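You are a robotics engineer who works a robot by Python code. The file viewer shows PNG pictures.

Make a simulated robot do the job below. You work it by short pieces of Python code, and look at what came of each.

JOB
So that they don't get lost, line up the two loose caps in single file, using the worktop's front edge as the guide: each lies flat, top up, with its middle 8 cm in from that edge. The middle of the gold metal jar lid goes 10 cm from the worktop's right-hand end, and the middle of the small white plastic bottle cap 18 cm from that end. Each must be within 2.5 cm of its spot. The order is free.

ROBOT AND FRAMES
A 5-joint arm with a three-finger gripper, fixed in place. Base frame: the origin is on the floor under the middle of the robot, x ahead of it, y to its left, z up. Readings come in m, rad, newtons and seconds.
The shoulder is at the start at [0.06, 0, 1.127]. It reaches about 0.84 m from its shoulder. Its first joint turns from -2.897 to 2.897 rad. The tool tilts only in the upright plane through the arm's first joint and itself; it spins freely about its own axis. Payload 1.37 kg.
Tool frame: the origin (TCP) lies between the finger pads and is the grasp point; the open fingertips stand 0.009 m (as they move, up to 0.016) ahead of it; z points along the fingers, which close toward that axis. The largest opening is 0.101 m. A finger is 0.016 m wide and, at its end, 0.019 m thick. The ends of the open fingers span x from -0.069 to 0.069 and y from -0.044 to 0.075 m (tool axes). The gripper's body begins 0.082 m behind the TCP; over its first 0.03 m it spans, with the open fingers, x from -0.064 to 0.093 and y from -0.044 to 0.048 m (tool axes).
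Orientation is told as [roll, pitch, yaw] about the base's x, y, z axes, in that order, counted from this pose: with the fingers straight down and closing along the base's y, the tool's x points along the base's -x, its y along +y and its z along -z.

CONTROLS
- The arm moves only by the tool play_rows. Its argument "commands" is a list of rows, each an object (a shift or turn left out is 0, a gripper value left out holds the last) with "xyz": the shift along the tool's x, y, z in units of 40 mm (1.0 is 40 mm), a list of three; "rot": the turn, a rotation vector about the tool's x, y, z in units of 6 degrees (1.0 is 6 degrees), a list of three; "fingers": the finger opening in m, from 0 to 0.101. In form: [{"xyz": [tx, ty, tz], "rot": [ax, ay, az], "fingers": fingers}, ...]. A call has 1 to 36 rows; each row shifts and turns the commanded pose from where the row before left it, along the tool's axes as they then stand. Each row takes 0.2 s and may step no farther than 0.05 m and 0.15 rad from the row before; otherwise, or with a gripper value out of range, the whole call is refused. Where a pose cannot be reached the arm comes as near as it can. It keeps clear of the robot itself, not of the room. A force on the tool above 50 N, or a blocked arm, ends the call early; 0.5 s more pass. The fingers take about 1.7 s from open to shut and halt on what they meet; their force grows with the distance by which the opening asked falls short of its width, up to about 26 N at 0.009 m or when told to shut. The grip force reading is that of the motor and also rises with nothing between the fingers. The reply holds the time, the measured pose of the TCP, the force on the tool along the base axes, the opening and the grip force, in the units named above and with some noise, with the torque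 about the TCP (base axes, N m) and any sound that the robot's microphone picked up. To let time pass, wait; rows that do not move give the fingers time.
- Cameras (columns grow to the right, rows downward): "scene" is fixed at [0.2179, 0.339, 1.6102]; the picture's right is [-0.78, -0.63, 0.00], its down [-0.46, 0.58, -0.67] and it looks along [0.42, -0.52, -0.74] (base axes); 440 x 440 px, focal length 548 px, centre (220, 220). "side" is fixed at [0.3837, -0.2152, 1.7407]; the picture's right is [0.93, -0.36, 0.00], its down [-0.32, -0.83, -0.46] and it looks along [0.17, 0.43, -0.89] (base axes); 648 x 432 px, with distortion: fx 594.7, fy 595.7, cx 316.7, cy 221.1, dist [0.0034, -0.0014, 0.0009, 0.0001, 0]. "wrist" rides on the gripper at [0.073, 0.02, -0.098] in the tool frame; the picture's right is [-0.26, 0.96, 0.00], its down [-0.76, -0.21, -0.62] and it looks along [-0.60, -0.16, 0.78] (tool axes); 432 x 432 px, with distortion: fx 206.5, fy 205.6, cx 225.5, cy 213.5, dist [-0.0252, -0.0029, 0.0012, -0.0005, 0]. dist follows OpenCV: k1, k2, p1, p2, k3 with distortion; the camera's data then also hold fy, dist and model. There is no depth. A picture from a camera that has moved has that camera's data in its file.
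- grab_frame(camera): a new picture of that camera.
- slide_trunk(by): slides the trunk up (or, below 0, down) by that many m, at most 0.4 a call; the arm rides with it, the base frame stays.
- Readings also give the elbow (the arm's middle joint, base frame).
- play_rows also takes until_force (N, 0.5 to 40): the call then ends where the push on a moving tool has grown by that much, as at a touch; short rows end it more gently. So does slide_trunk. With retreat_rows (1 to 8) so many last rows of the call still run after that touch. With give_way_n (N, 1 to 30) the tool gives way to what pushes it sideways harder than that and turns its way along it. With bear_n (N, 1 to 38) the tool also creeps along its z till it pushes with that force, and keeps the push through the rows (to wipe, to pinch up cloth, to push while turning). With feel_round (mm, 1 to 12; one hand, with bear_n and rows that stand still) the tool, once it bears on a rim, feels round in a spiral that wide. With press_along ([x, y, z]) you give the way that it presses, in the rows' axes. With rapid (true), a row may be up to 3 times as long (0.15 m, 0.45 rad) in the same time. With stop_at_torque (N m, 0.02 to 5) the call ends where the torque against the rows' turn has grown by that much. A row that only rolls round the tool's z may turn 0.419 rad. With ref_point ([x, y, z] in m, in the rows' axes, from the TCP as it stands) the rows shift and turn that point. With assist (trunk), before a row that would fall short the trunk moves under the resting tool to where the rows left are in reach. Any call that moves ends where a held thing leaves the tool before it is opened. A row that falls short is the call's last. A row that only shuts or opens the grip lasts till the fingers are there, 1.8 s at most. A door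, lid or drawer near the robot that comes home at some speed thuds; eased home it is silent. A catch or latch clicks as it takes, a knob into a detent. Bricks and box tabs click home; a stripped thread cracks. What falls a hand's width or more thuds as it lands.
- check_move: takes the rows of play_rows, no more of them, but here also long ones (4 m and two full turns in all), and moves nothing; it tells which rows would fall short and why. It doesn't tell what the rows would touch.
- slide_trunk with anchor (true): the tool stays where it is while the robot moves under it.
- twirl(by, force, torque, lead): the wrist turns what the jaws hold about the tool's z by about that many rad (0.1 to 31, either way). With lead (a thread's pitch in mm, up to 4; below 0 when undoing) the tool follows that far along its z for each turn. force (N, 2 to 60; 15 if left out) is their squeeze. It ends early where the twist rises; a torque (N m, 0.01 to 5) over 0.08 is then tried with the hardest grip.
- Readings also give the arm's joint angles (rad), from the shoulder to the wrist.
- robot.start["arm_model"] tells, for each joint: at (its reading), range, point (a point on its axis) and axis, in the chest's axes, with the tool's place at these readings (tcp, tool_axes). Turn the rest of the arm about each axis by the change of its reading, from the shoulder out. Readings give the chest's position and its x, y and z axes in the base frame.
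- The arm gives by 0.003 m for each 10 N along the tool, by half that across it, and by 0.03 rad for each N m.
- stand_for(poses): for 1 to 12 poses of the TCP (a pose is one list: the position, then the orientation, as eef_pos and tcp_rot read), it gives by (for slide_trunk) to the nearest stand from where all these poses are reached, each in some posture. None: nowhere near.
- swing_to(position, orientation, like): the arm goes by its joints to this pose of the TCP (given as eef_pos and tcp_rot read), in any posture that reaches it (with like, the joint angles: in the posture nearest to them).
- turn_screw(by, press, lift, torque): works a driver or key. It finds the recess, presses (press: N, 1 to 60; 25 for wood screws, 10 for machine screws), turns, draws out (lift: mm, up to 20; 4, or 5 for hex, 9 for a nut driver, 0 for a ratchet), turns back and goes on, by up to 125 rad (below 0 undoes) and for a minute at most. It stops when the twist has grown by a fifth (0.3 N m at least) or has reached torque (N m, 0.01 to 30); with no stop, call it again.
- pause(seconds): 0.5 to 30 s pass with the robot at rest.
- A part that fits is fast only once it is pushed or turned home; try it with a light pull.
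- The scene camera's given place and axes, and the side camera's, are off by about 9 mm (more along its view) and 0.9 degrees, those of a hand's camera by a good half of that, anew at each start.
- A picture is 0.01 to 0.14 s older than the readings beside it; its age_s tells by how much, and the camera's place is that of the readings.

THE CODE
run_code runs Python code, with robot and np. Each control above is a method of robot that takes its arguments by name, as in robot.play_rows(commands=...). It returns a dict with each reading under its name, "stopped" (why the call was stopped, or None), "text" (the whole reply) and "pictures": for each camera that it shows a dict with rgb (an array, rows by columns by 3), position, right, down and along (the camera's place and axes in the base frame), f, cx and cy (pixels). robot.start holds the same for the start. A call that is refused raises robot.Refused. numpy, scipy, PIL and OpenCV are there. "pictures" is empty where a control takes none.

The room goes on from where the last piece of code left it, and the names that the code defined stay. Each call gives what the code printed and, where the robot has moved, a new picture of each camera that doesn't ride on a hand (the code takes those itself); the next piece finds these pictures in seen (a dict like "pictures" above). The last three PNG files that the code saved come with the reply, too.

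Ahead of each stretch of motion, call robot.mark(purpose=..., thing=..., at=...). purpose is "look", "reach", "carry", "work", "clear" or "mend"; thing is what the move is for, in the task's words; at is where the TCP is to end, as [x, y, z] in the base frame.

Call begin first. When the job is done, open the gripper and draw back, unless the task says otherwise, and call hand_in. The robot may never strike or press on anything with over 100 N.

Request:
begin()

```text
The code runs in /workdir/runs/start0.
time_s: 0.0
eef_pos: [0.454, -0.205, 1.1609]
tcp_rot: [0.001, 0.001, 0.002]
wrist_force: [-0.1, -0.4, 0.7]
wrist_torque: [-0.04, -0.04, 0.04]
opening: 0.0985
finger_force: 0.1
joint angles: [0.48, 0.457, 0.0, 1.316, 0.0, 1.368, -0.478]
elbow: [0.2173, -0.084, 1.4138]
trunk travel left (down, up): [-0.526, 0.064]
chest position: [-0.0003, 0.0003, 1.1265]
chest axes: [[1.0, -0.0002, 0.0001], [0.0002, 1.0, -0.0002], [-0.0001, 0.0002, 1.0]]
at 0 s; pictures: scene, side
```

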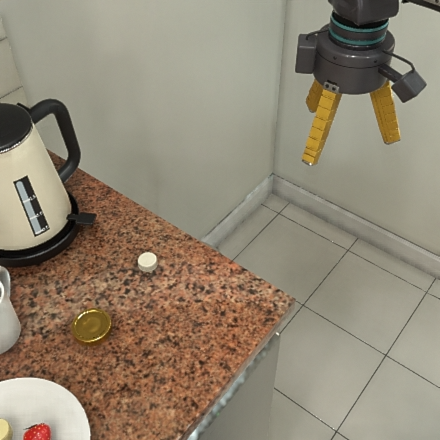

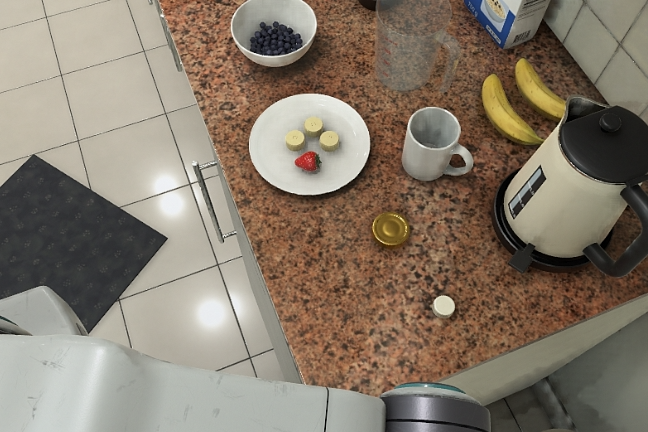

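```python
from PIL import Image
import cv2
s=robot.start
print(s.keys())
for k,v in s.items():
    if k!='pictures': print(k,v)
for n,p in s['pictures'].items():
    print(n,{k:v for k,v in p.items() if k!='rgb'})
w=robot.grab_frame(camera='wrist')
print(w.keys())
W0=w['pictures']['wrist']
print({k:v for k,v in W0.items() if k!='rgb'})
def save(p,name,sc=2,box=None):
    im=Image.fromarray(np.asarray(p['rgb']).astype(np.uint8))
    if box: im=im.crop(box)
    im.resize((int(im.width*sc),int(im.height*sc)),Image.BICUBIC).save(name)
save(s['pictures']['scene'],'scene.png',2.5)
save(s['pictures']['side'],'side.png',2)
save(W0,'wrist.png',2.5)
```

```text
dict_keys(['stopped', 'text', 'time_s', 'eef_pos', 'tcp_rot', 'wrist_force', 'wrist_torque', 'opening', 'finger_force', 'joint angles', 'elbow', 'trunk travel left (down, up)', 'chest position', 'chest axes', 'pictures', 'arm_model'])
stopped None
text time_s: 0.0
eef_pos: [0.454, -0.205, 1.1609]
tcp_rot: [0.001, 0.001, 0.002]
wrist_force: [-0.1, -0.4, 0.7]
wrist_torque: [-0.04, -0.04, 0.04]
opening: 0.0985
finger_force: 0.1
joint angles: [0.48, 0.457, 0.0, 1.316, 0.0, 1.368, -0.478]
elbow: [0.2173, -0.084, 1.4138]
trunk travel left (down, up): [-0.526, 0.064]
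chest position: [-0.0003, 0.0003, 1.1265]
chest axes: [[1.0, -0.0002, 0.0001], [0.0002, 1.0, -0.0002], [-0.0001, 0.0002, 1.0]]
time_s 0.0
eef_pos [0.454, -0.205, 1.1609]
tcp_rot [0.001, 0.001, 0.002]
wrist_force [-0.1, -0.4, 0.7]
wrist_torque [-0.04, -0.04, 0.04]
opening 0.0985
finger_force 0.1
joint angles [0.48, 0.457, 0.0, 1.316, 0.0, 1.368, -0.478]
elbow [0.2173, -0.084, 1.4138]
trunk travel left (down, up) [-0.526, 0.064]
chest position [-0.0003, 0.0003, 1.1265]
chest axes [[1.0, -0.0002, 0.0001], [0.0002, 1.0, -0.0002], [-0.0001, 0.0002, 1.0]]
arm_model {'at': [0.47927, 0.4578, 0.0, 1.31598, 0.0, 1.36781, -0.47909], 'range': [[-2.86234, 2.86234], [-1.46608, 2.05949], [0.0, 0.0], [0.03491, 2.56563], [0.0, 0.0], [-2.00713, 2.00713], [-3.00197, 3.00197]], 'point': [[0.0601, -0.0002, -0.1563], [0.0601, -0.0002, 0.0001], [0.0998, -0.0209, 0.091], [0.2204, -0.0835, 0.2876], [0.2999, -0.1249, 0.3049], [0.4555, -0.2057, 0.2688], [0.4555, -0.2057, 0.1988]], 'axis': [[-0.0001, 0.0002, -1.0], [0.4611, 0.8873, 0.0001], [0.0, 0.0, 0.0], [0.4611, 0.8873, 0.0001], [0.0, 0.0, 0.0], [0.4611, 0.8873, 0.0001], [-0.0001, 0.0002, -1.0]], 'slides': [False, False, False, False, False, False, False], 'tcp': [0.4555, -0.2056, 0.0339], 'tool_axes': [[-1.0, 0.0002, 0.0001], [0.0002, 1.0, 0.0002], [-0.0001, 0.0002, -1.0]]}
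scene {'position': array([0.2179, 0.339 , 1.6102]), 'right': array([-0.7785, -0.6277,  0.    ]), 'down': array([-0.4638,  0.5752, -0.6738]), 'along': array([ 0.4229, -0.5245, -0.7389]), 'f': 547.6, 'cx': 220.0, 'cy': 220.0, 'age_s': 0.062}
wrist {'position': array([ 0.3821, -0.1869,  1.2603]), 'right': array([0.2649, 0.9643, 0.0015]), 'down': array([ 0.7563, -0.2087,  0.6201]), 'along': array([ 0.5982, -0.1632, -0.7846]), 'f': 206.5, 'cx': 225.5, 'cy': 213.5, 'fy': 205.6, 'dist': array([-0.0252, -0.0029,  0.0012, -0.0005,  0.    ]), 'model': 'radial', 'age_s': 0.021}
side {'position': array([ 0.3837, -0.2152,  1.7407]), 'right': array([ 0.932 , -0.3624,  0.    ]), 'down': array([-0.3215, -0.827 , -0.4613]), 'along': array([ 0.1671,  0.4299, -0.8873]), 'f': 594.7, 'cx': 316.7, 'cy': 221.1, 'fy': 595.7, 'dist': array([ 0.0034, -0.0014,  0.0009,  0.0001,  0.    ]), 'model': 'radial', 'age_s': 0.116}
dict_keys(['stopped', 'text', 'taken', 'pictures'])
{'position': array([ 0.3821, -0.1869,  1.2603]), 'right': array([0.2649, 0.9643, 0.0015]), 'down': array([ 0.7563, -0.2087,  0.6201]), 'along': array([ 0.5982, -0.1632, -0.7846]), 'f': 206.5, 'cx': 225.5, 'cy': 213.5, 'fy': 205.6, 'dist': array([-0.0252, -0.0029,  0.0012, -0.0005,  0.    ]), 'model': 'radial', 'age_s': 0.021}
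at 0 s; pictures: scene.png, side.png, wrist.png
```

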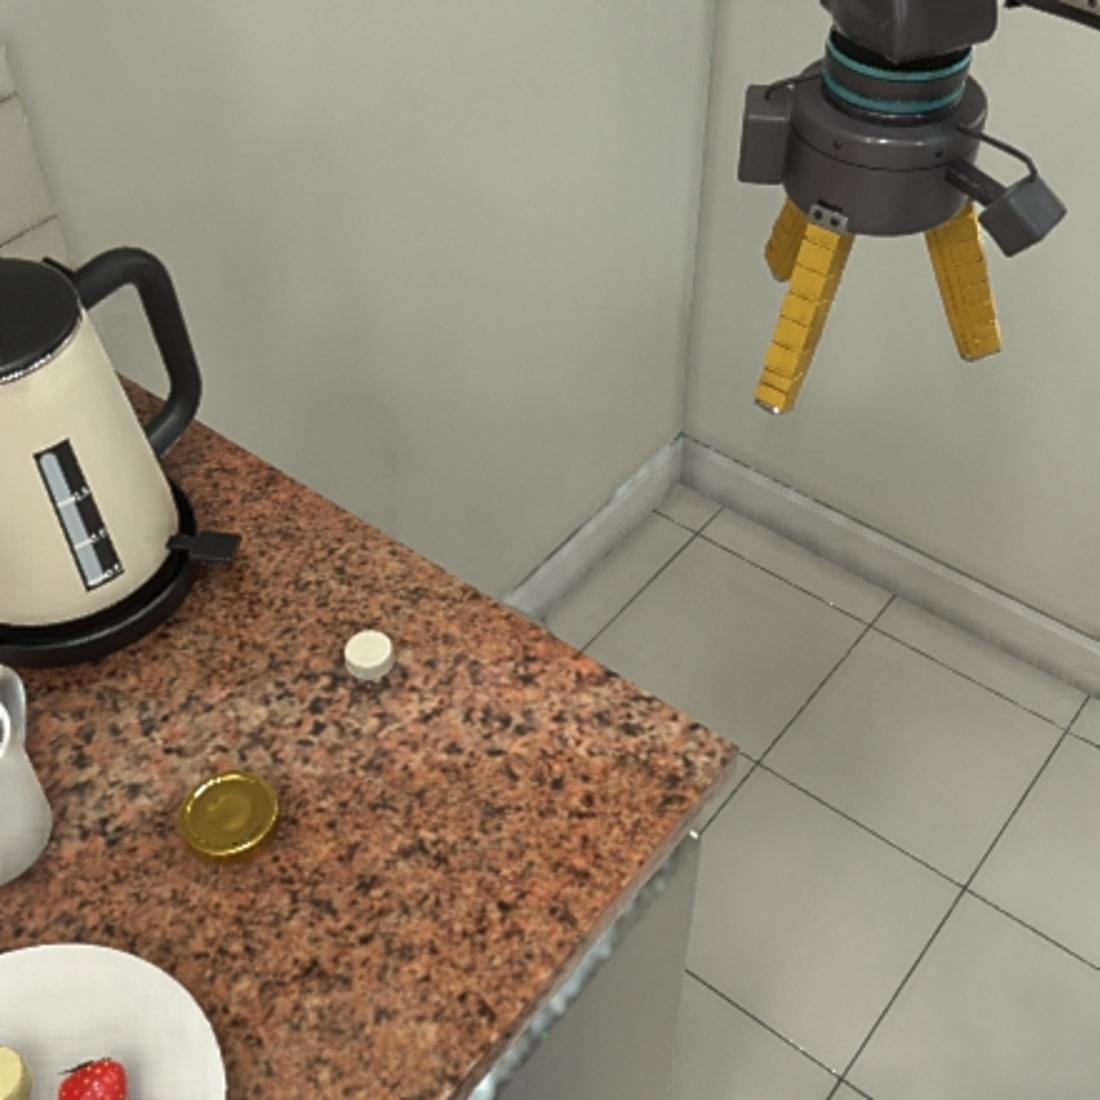

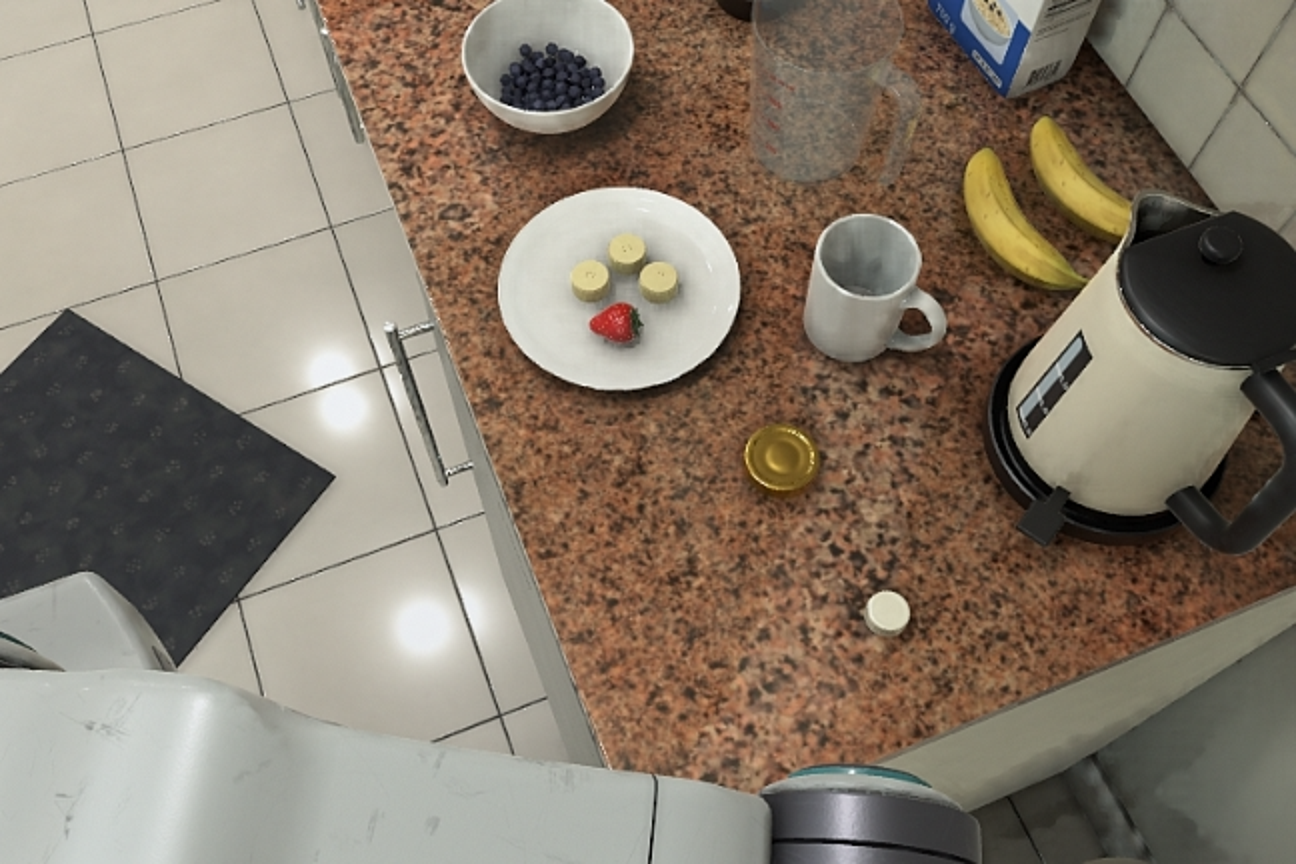

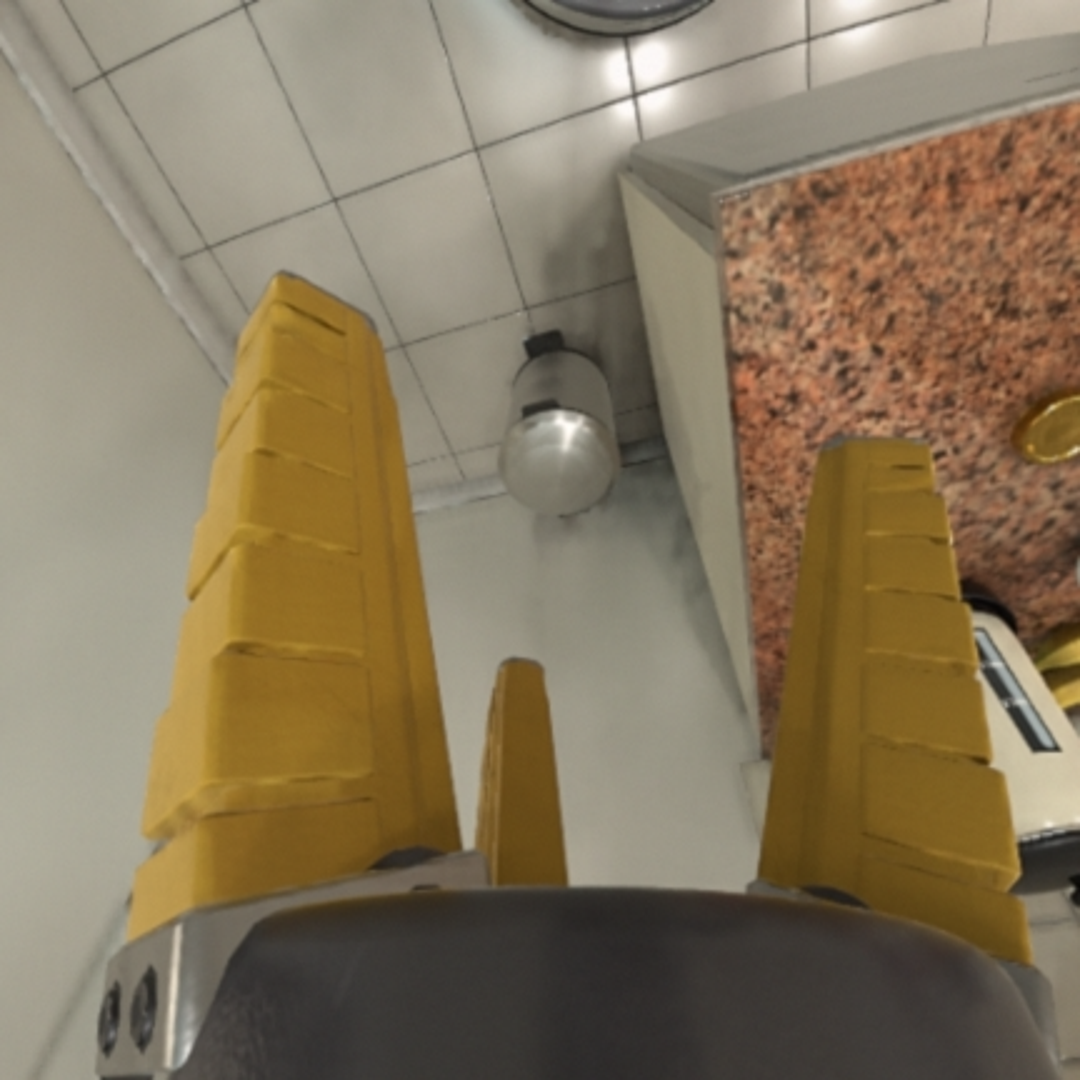

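```python
SC=s['pictures']['scene'];SD=s['pictures']['side']
def avg(cam,n=6):
    ps=[robot.grab_frame(camera=cam)['pictures'][cam] for i in range(n)]
    p=dict(ps[-1]);p['rgb']=np.mean([np.asarray(q['rgb']).astype(float) for q in ps],0)
    return p
SC=avg('scene');SD=avg('side');W0=avg('wrist')
def crop(p,c,h=25,sc=10):
    im=Image.fromarray(np.clip(p['rgb'],0,255).astype(np.uint8)).crop((c[0]-h,c[1]-h,c[0]+h,c[1]+h))
    return im.resize((2*h*sc,2*h*sc),Image.BICUBIC)
def sheet(ims,name,cols=3):
    w,h=ims[0].size
    rows=(len(ims)+cols-1)//cols
    o=Image.new('RGB',(w*cols,h*rows))
    for i,m in enumerate(ims): o.paste(m,((i%cols)*w,(i//cols)*h))
    o.save(name)
sheet([crop(SC,(92,326)),crop(SC,(148,262)),crop(SC,(290,305)),crop(SD,(391,229)),crop(SD,(444,307)),crop(W0,(290,85))],'z.png')
```

```text
at 0 s; pictures: z.png
```

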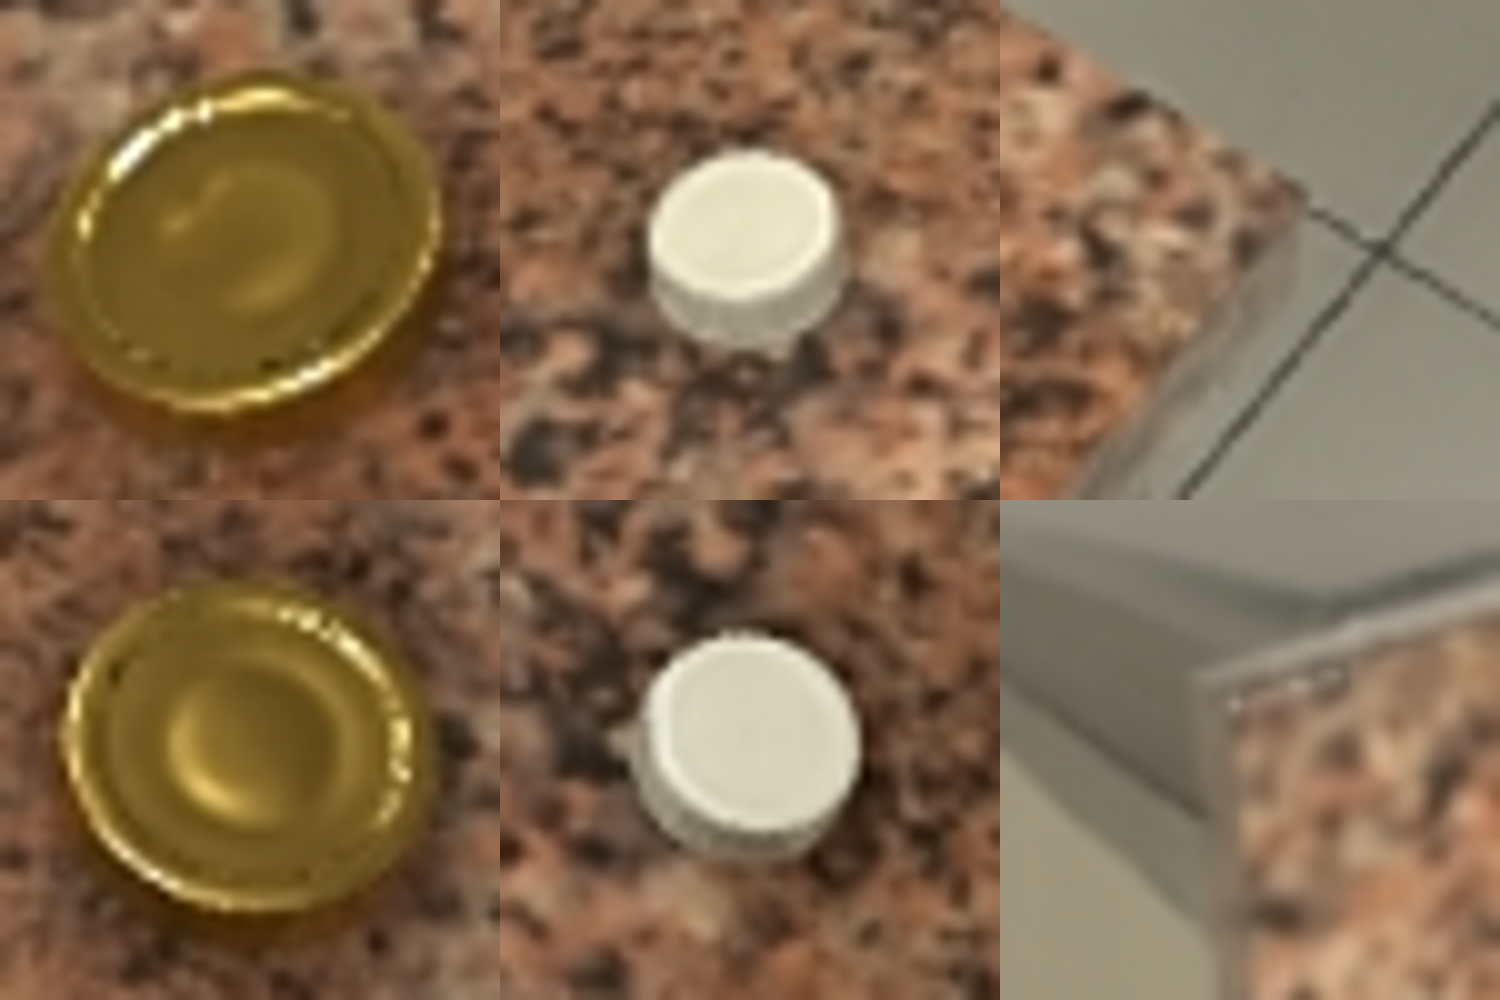

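```python
def ray(p,uv):
    K=np.array([[p['f'],0,p['cx']],[0,p.get('fy',p['f']),p['cy']],[0,0,1.]])
    d=np.array(p.get('dist',np.zeros(5)),float)
    x=cv2.undistortPoints(np.array([[uv]],float),K,d)[0,0]
    v=x[0]*np.array(p['right'])+x[1]*np.array(p['down'])+np.array(p['along'])
    return np.array(p['position']),v/np.linalg.norm(v)
def proj(p,X):
    X=np.atleast_2d(np.array(X,float))
    R=np.array([p['right'],p['down'],p['along']])
    Y=(X-np.array(p['position']))@R.T
    K=np.array([[p['f'],0,p['cx']],[0,p.get('fy',p['f']),p['cy']],[0,0,1.]])
    d=np.array(p.get('dist',np.zeros(5)),float)
    return cv2.projectPoints(Y.reshape(-1,1,3),np.zeros(3),np.zeros(3),K,d)[0].reshape(-1,2)
def tri(*rs):
    A=np.zeros((3,3));b=np.zeros(3)
    for o,v in rs:
        M=np.eye(3)-np.outer(v,v);A+=M;b+=M@o
    X=np.linalg.solve(A,b)
    return X,[np.linalg.norm(np.cross(X-o,v)) for o,v in rs]
def onz(p,uv,z):
    o,v=ray(p,uv);return o+v*(z-o[2])/v[2]
np.set_printoptions(precision=4,suppress=True)
print('lid',tri(ray(SC,(91.7,325.3)),ray(SD,(390.7,228.6))))
print('cap',tri(ray(SC,(147.5,259.6)),ray(SD,(444.2,305.3))))
print('corner',tri(ray(SC,(295.7,299.5)),ray(W0,(287.6,80))))
print('lid w',tri(ray(SC,(91.7,325.3)),ray(SD,(390.7,228.6)),ray(W0,(424,171))))
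for z in (0.88,0.9,0.92):
    print(z)
    print('SC corner',onz(SC,(295.7,299.5),z),'front',onz(SC,(181,439),z),'right',onz(SC,(48,150),z))
    print('SD front',onz(SD,(304,383),z),onz(SD,(159,0),z),'right',onz(SD,(440,380),z),onz(SD,(647,293),z))
    print('W',onz(W0,(287.6,80),z),onz(W0,(431,40),z),onz(W0,(305,300),z))
```

```text
lid (array([0.6356, 0.1273, 0.9173]), [np.float64(0.005441368411675236), np.float64(0.005441368411675209)])
cap (array([ 0.6576, -0.0131,  0.9152]), [np.float64(0.004706909652201396), np.float64(0.004706909652201224)])
corner (array([ 0.4318, -0.107 ,  0.9028]), [np.float64(0.004145231085350668), np.float64(0.004145231085350589)])
lid w (array([0.6378, 0.1263, 0.918 ]), [np.float64(0.007421512235170876), np.float64(0.003967983376141448), np.float64(0.004701725597927393)])
0.88
SC corner [ 0.4343 -0.1216  0.88  ] front [0.43   0.1581 0.88  ] right [ 1.0308 -0.1094  0.88  ]
SD front [ 0.4346 -0.0341  0.88  ] [0.431  0.7863 0.88  ] right [ 0.6176 -0.1006  0.88  ] [ 0.9729 -0.097   0.88  ]
W [ 0.4393 -0.101   0.88  ] [0.4378 0.1106 0.88  ] [ 1.1274 -0.0973  0.88  ]
0.9
SC corner [ 0.4284 -0.109   0.9   ] front [0.4242 0.1631 0.9   ] right [ 1.0086 -0.0971  0.9   ]
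SD front [ 0.4334 -0.0383  0.9   ] [0.4299 0.7631 0.9   ] right [ 0.6121 -0.1033  0.9   ] [ 0.9592 -0.0998  0.9   ]
W [ 0.4363 -0.1055  0.9   ] [0.4349 0.095  0.9   ] [ 1.0882 -0.102   0.9   ]
0.92
SC corner [ 0.4224 -0.0963  0.92  ] front [0.4184 0.168  0.92  ] right [ 0.9863 -0.0849  0.92  ]
SD front [ 0.4323 -0.0425  0.92  ] [0.4288 0.7398 0.92  ] right [ 0.6067 -0.1059  0.92  ] [ 0.9455 -0.1025  0.92  ]
W [ 0.4333 -0.11    0.92  ] [0.4319 0.0793 0.92  ] [ 1.049  -0.1068  0.92  ]
at 0 s; pictures: none, as the robot has not moved
```

```python
def ortho(p,z,x0=0.38,x1=0.88,y0=-0.15,y1=0.35,res=0.001):
    xs=np.arange(x1,x0,-res);ys=np.arange(y1,y0,-res)
    X,Y=np.meshgrid(xs,ys,indexing='ij')
    P=np.stack([X,Y,np.full_like(X,z)],-1).reshape(-1,3)
    uv=proj(p,P).reshape(X.shape+(2,)).astype(np.float32)
    Yc=(P-np.array(p['position']))@np.array([p['right'],p['down'],p['along']]).T
    bad=((Yc[:,2]<0.01)|(np.hypot(Yc[:,0],Yc[:,1])>1.8*Yc[:,2])).reshape(X.shape)
    uv[bad]=-100
    return cv2.remap(np.clip(p['rgb'],0,255).astype(np.uint8),uv[...,0]-0.5,uv[...,1]-0.5,cv2.INTER_CUBIC)
def grid(im,x1=0.88,y1=0.35,res=0.001):
    im=im.copy()
    for x in np.arange(0.4,0.88,0.1):
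        r=int(round((x1-x)/res));cv2.line(im,(0,r),(im.shape[1],r),(0,255,255),1);cv2.putText(im,'%.1f'%x,(2,r-2),0,0.4,(0,255,255))
    for y in np.arange(-0.1,0.35,0.1):
        c=int(round((y1-y)/res));cv2.line(im,(c,0),(c,im.shape[0]),(0,255,255),1);cv2.putText(im,'%.1f'%y,(c+2,12),0,0.4,(0,255,255))
    return Image.fromarray(im)
sheet([grid(ortho(p,0.903)) for p in (SC,SD,W0)],'o.png')
print('mug rim',onz(SD,(434,128),0.998),'plate',onz(SD,(309.5,144),0.92))
print(robot.stand_for(poses=[[0.636,0.127,0.915,0,0,0],[0.658,-0.013,0.915,0,0,0],[0.513,0,0.915,0,0,0],[0.513,0.08,0.915,0,0,0],[0.636,0.127,1.02,0,0,0]]))
```

```text
mug rim [0.7492 0.2292 0.998 ] plate [0.5795 0.3217 0.92  ]
{'stopped': None, 'text': 'by: None', 'by': None, 'pictures': {}}
at 0 s; pictures: scene, side, o.png
```

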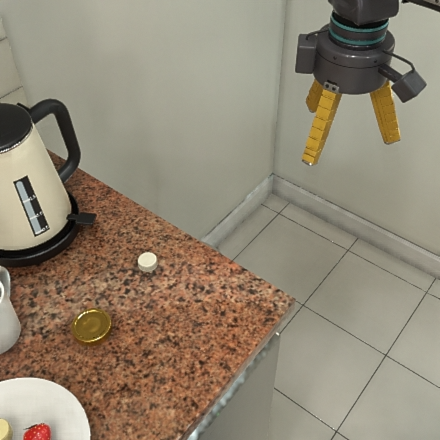

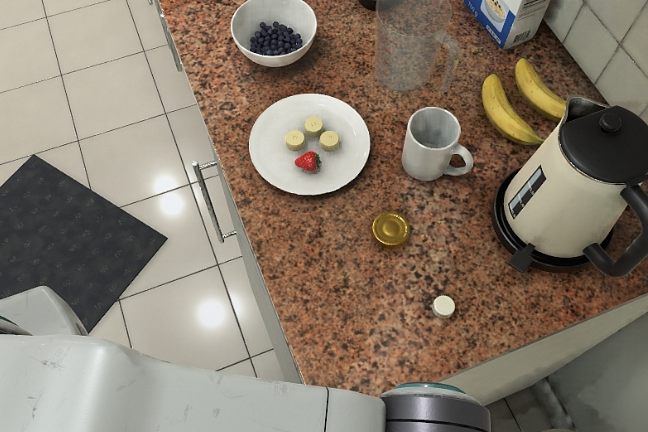

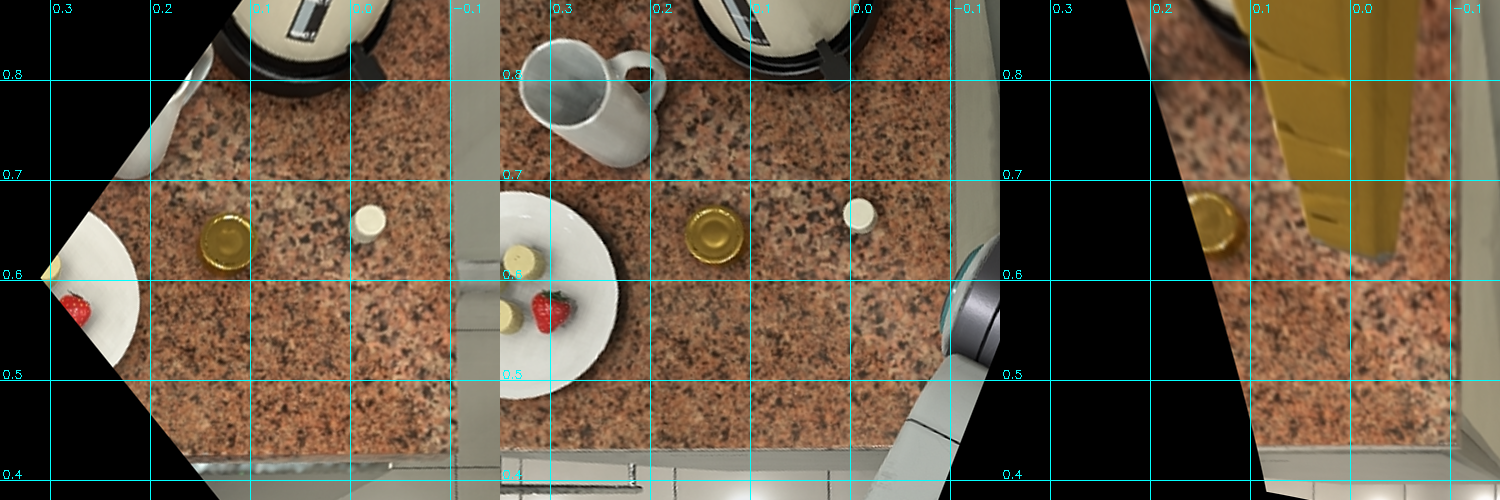

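```python
for P in [[0.636,0.127,0.915],[0.64,0.13,0.915],[0.658,-0.013,0.915],[0.655,-0.013,0.915],[0.65,-0.013,0.915],[0.645,-0.013,0.915],[0.64,-0.013,0.915],[0.513,0,0.915],[0.513,0.08,0.915],[0.636,0.127,1.02],[0.636,0.127,0.97]]:
    print(P,robot.stand_for(poses=[P+[0,0,0]])['text'])
am=s['arm_model'];pt=np.array(am['point'])
print(np.linalg.norm(pt[3]-pt[1]),np.linalg.norm(pt[5]-pt[3]),np.linalg.norm(np.array(am['tcp'])-pt[5]))
p0=np.array(s['eef_pos'])
def row(d): return {'xyz':[-d[0]/.04,d[1]/.04,-d[2]/.04]}
for P in [[0.636,0.127,0.915],[0.658,-0.013,0.915],[0.636,0.127,0.97]]:
    print(P,robot.check_move(commands=[row(np.array(P)-p0)])['text'])
```

```text
[0.636, 0.127, 0.915] by: None
[0.64, 0.13, 0.915] by: None
[0.658, -0.013, 0.915] by: None
[0.655, -0.013, 0.915] by: None
[0.65, -0.013, 0.915] by: None
[0.645, -0.013, 0.915] by: None
[0.64, -0.013, 0.915] by: None
[0.513, 0, 0.915] by: 0.0
[0.513, 0.08, 0.915] by: 0.0
[0.636, 0.127, 1.02] by: None
[0.636, 0.127, 0.97] by: None
0.3395456228550149 0.2656281046877382 0.23490002128565252
[0.636, 0.127, 0.915] every row is in reach
[0.658, -0.013, 0.915] every row is in reach
[0.636, 0.127, 0.97] every row is in reach
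at 0 s; pictures: scene, side
```

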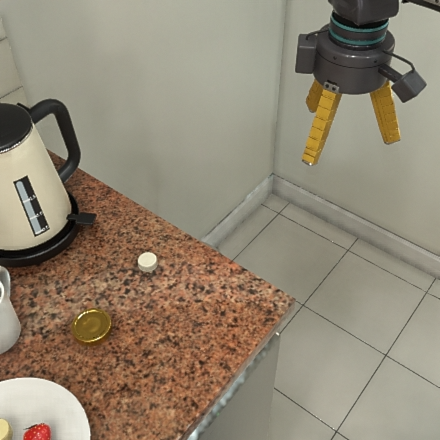

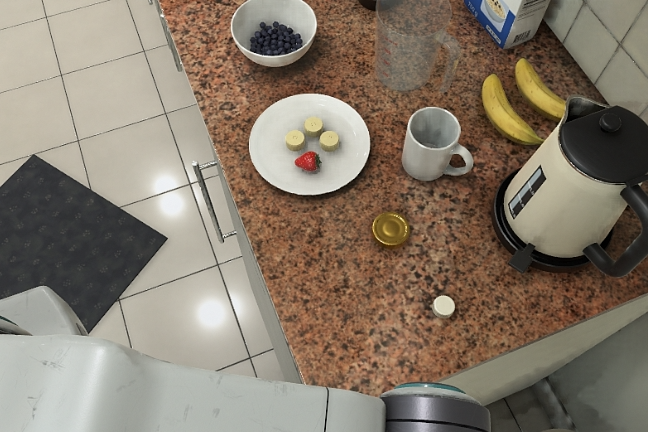

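```python
from scipy.spatial.transform import Rotation as Rot
R0=np.diag([-1.,1,-1])
def Rof(rpy): return Rot.from_euler('xyz',rpy).as_matrix()@R0
state={'p':np.array(s['eef_pos']),'R':Rof(s['tcp_rot']),'f':0.0985}
def mkrows(path,Rs=None,fs=None,st=None):
    st=st or state
    p=st['p'].copy();R=st['R'].copy();rows=[]
    for i,q in enumerate(path):
        r={'xyz':(R.T@(q-p)/.04).tolist()}
        if Rs is not None:
            r['rot']=(Rot.from_matrix(R.T@Rs[i]).as_rotvec()/np.radians(6)).tolist();R=Rs[i]
        if fs is not None: r['fingers']=float(fs[i])
        p=q;rows.append(r)
    return rows
def ease(n):
    t=np.arange(1,n+1)/n
    return t*t*(3-2*t)
def bez(pts,n):
    pts=np.array(pts,float)
    from math import comb
    u=np.linspace(0,1,400)[:,None];k=len(pts)-1
    C=sum(comb(k,i)*u**i*(1-u)**(k-i)*pts[i] for i in range(k+1))
    L=np.r_[0,np.cumsum(np.linalg.norm(np.diff(C,axis=0),axis=1))]
    e=ease(n)*L[-1]
    return np.stack([np.interp(e,L,C[:,j]) for j in range(3)],1)
def plan(pts,n,rpy=None,f=None):
    path=bez([state['p']]+list(pts),n)
    Rs=None
    if rpy is not None:
        rv=Rot.from_matrix(state['R'].T@Rof(rpy)).as_rotvec()
        Rs=[state['R']@Rot.from_rotvec(rv*e).as_matrix() for e in ease(n)]
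    fs=None if f is None else [f]*n
    return mkrows(path,Rs,fs)
def play(rows,**k):
    r=robot.play_rows(commands=rows,**k)
    state['p']=np.array(r['eef_pos']);state['R']=Rof(r['tcp_rot']);state['f']=r['opening']
    print(r['text']);return r
for P in [[0.636,0.127,1.0],[0.636,0.127,1.03],[0.658,-0.013,0.95],[0.658,-0.013,0.97],[0.658,-0.013,1.0],[0.662,-0.013,0.917],[0.666,-0.013,0.917],[0.67,-0.013,0.917]]:
    print(P,robot.check_move(commands=[row(np.array(P)-p0)])['text'])
rows=plan([[0.60,0.09,1.08],[0.63,0.125,0.98]],16,rpy=[0,0,0],f=0.085)
print(robot.check_move(commands=rows)['text'],max(np.linalg.norm(r['xyz'])*.04 for r in rows))
```

```text
[0.636, 0.127, 1.0] every row is in reach
[0.636, 0.127, 1.03] every row is in reach
[0.658, -0.013, 0.95] every row is in reach
[0.658, -0.013, 0.97] every row is in reach
[0.658, -0.013, 1.0] would fall short: row 1 (row 1: the arm is stretched; short by 0.007 m and 0.0 rad; the last pose is in reach with the trunk moved by 0.05 m; with assist the robot looks for a place from which the rows are in reach)
[0.662, -0.013, 0.917] every row is in reach
[0.666, -0.013, 0.917] would fall short: row 1 (row 1: the arm is stretched; short by 0.003 m and 0.0 rad; no clear posture reaches the last pose from here; it does with the tool turned by [0.0, -0.262, 0.0] rad about the base axes; with assist the robot looks for a place from which the rows are in reach)
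[0.67, -0.013, 0.917] would fall short: row 1 (row 1: the arm is stretched; short by 0.011 m and 0.0 rad; no clear posture reaches the last pose from here; it does with the tool turned by [0.0, -0.262, 0.0] rad about the base axes; with assist the robot looks for a place from which the rows are in reach)
every row is in reach 0.03966747120470197
at 0 s; pictures: scene, side
```

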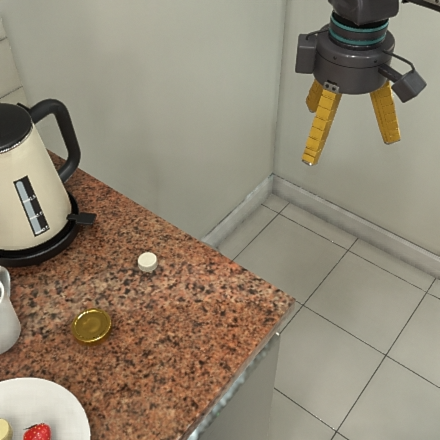

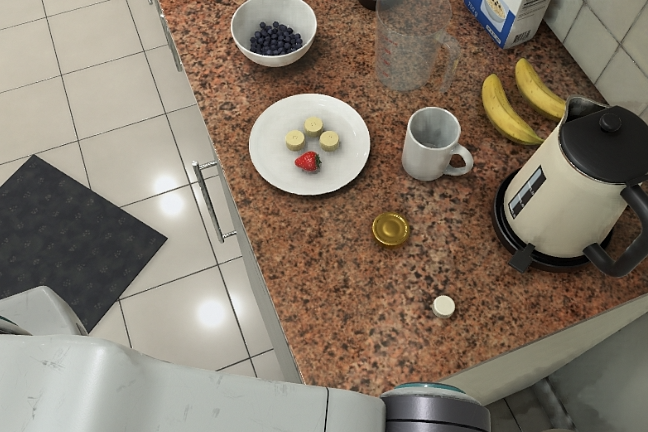

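```python
robot.mark(purpose='reach',thing='gold metal jar lid',at=[0.636,0.127,0.92])
rows=plan([[0.61,0.09,1.09],[0.636,0.127,0.985]],16,rpy=[0,0,0],f=0.082)
r=play(rows)
W1=avg('wrist');SC1=avg('scene');SD1=avg('side');r1=r
print({k:v for k,v in W1.items() if k!='rgb'})
save(W1,'wrist.png',2.5)
```

```text
time_s: 4.2
eef_pos: [0.6365, 0.1259, 0.9853]
tcp_rot: [-0.001, 0.001, 0.002]
wrist_force: [-0.8, 0.9, -0.3]
wrist_torque: [0.01, 0.0, 0.0]
opening: 0.0803
finger_force: 1.5
joint angles: [-0.213, 1.171, 0.0, 0.557, 0.0, 1.414, 0.213]
elbow: [0.3765, 0.0679, 1.2259]
joints allow a turn about the tool's z of: [2.793, -3.142]
trunk travel left (down, up): [-0.526, 0.064]
chest position: [0.001, -0.0003, 1.1262]
chest axes: [[1.0, 0.0, -0.0005], [0.0, 1.0, -0.001], [0.0005, 0.001, 1.0]]
{'position': array([0.5641, 0.1457, 1.083 ]), 'right': array([ 0.265 ,  0.9642, -0.0015]), 'down': array([ 0.7564, -0.2069,  0.6205]), 'along': array([ 0.598 , -0.1656, -0.7842]), 'f': 206.5, 'cx': 225.5, 'cy': 213.5, 'fy': 205.6, 'dist': array([-0.0252, -0.0029,  0.0012, -0.0005,  0.    ]), 'model': 'radial', 'age_s': 0.019}
at 4 s; pictures: scene, side, wrist.png
```

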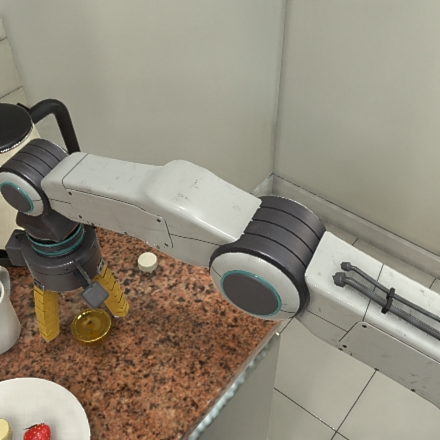

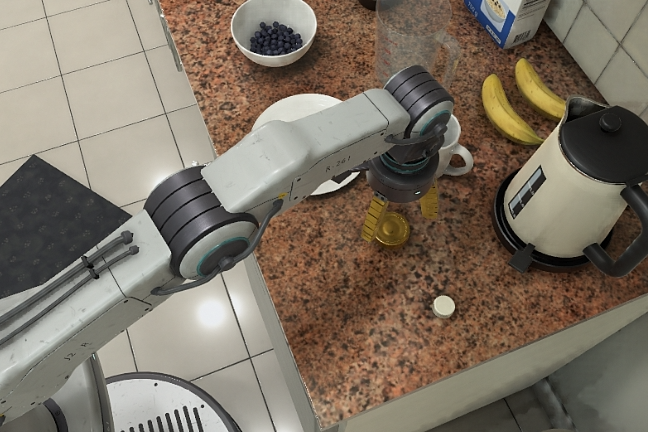

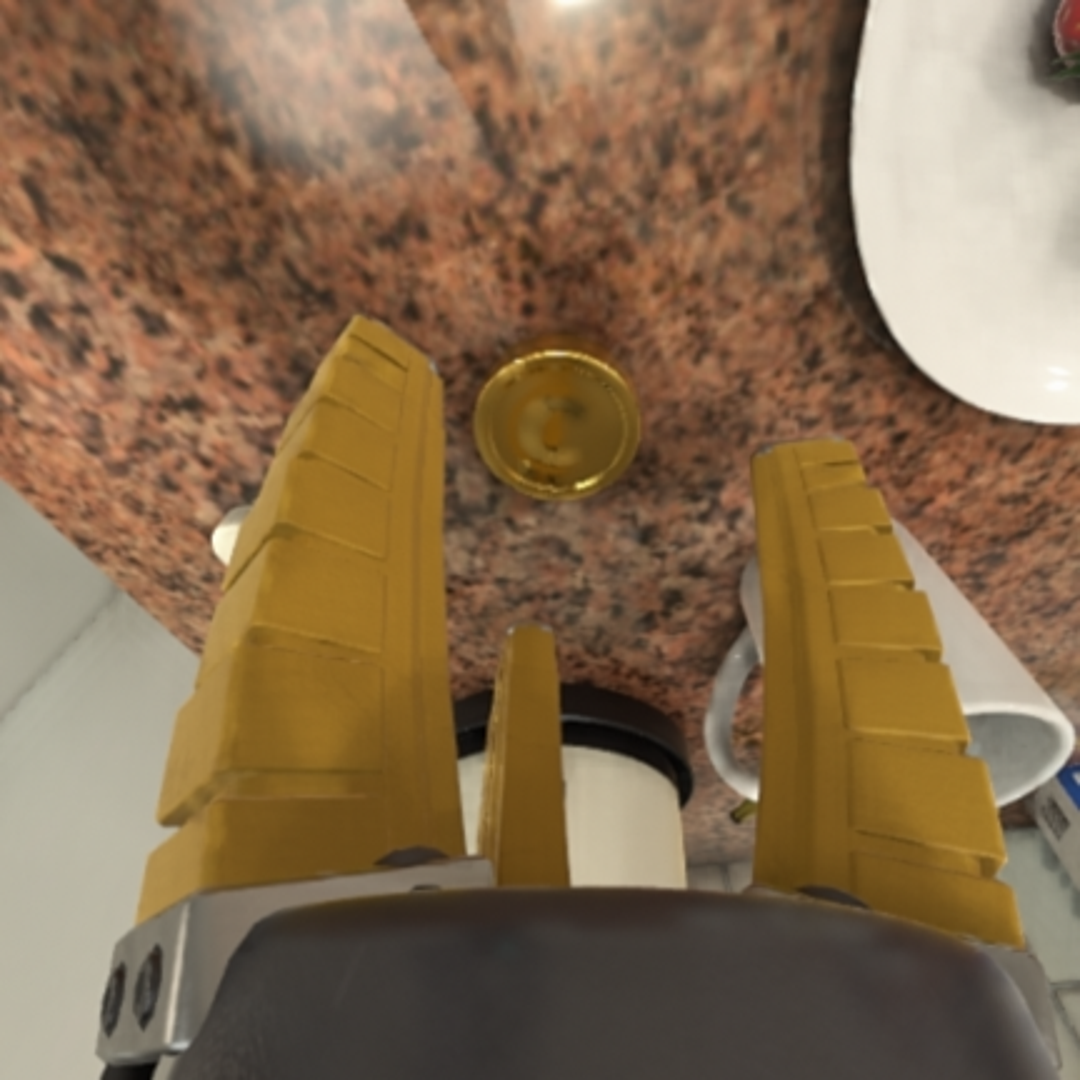

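```python
sheet([grid(ortho(p,0.903)) for p in (SC,SD1,W1)],'o.png')
sheet([crop(SC,(310,155)),crop(SC,(390,135)),crop(SC1,(50,330)),crop(SC1,(120,308)),crop(SD1,(372,230)),crop(SD1,(428,208))],'z.png')
sheet([crop(W1,(160,140),30,8),crop(W1,(320,185),30,8),crop(W1,(212,260),30,8),crop(W0,(130,125),30,8),crop(W0,(350,185),30,8),crop(W0,(208,272),30,8)],'z2.png')
```

```text
at 4 s; pictures: o.png, z.png, z2.png
```

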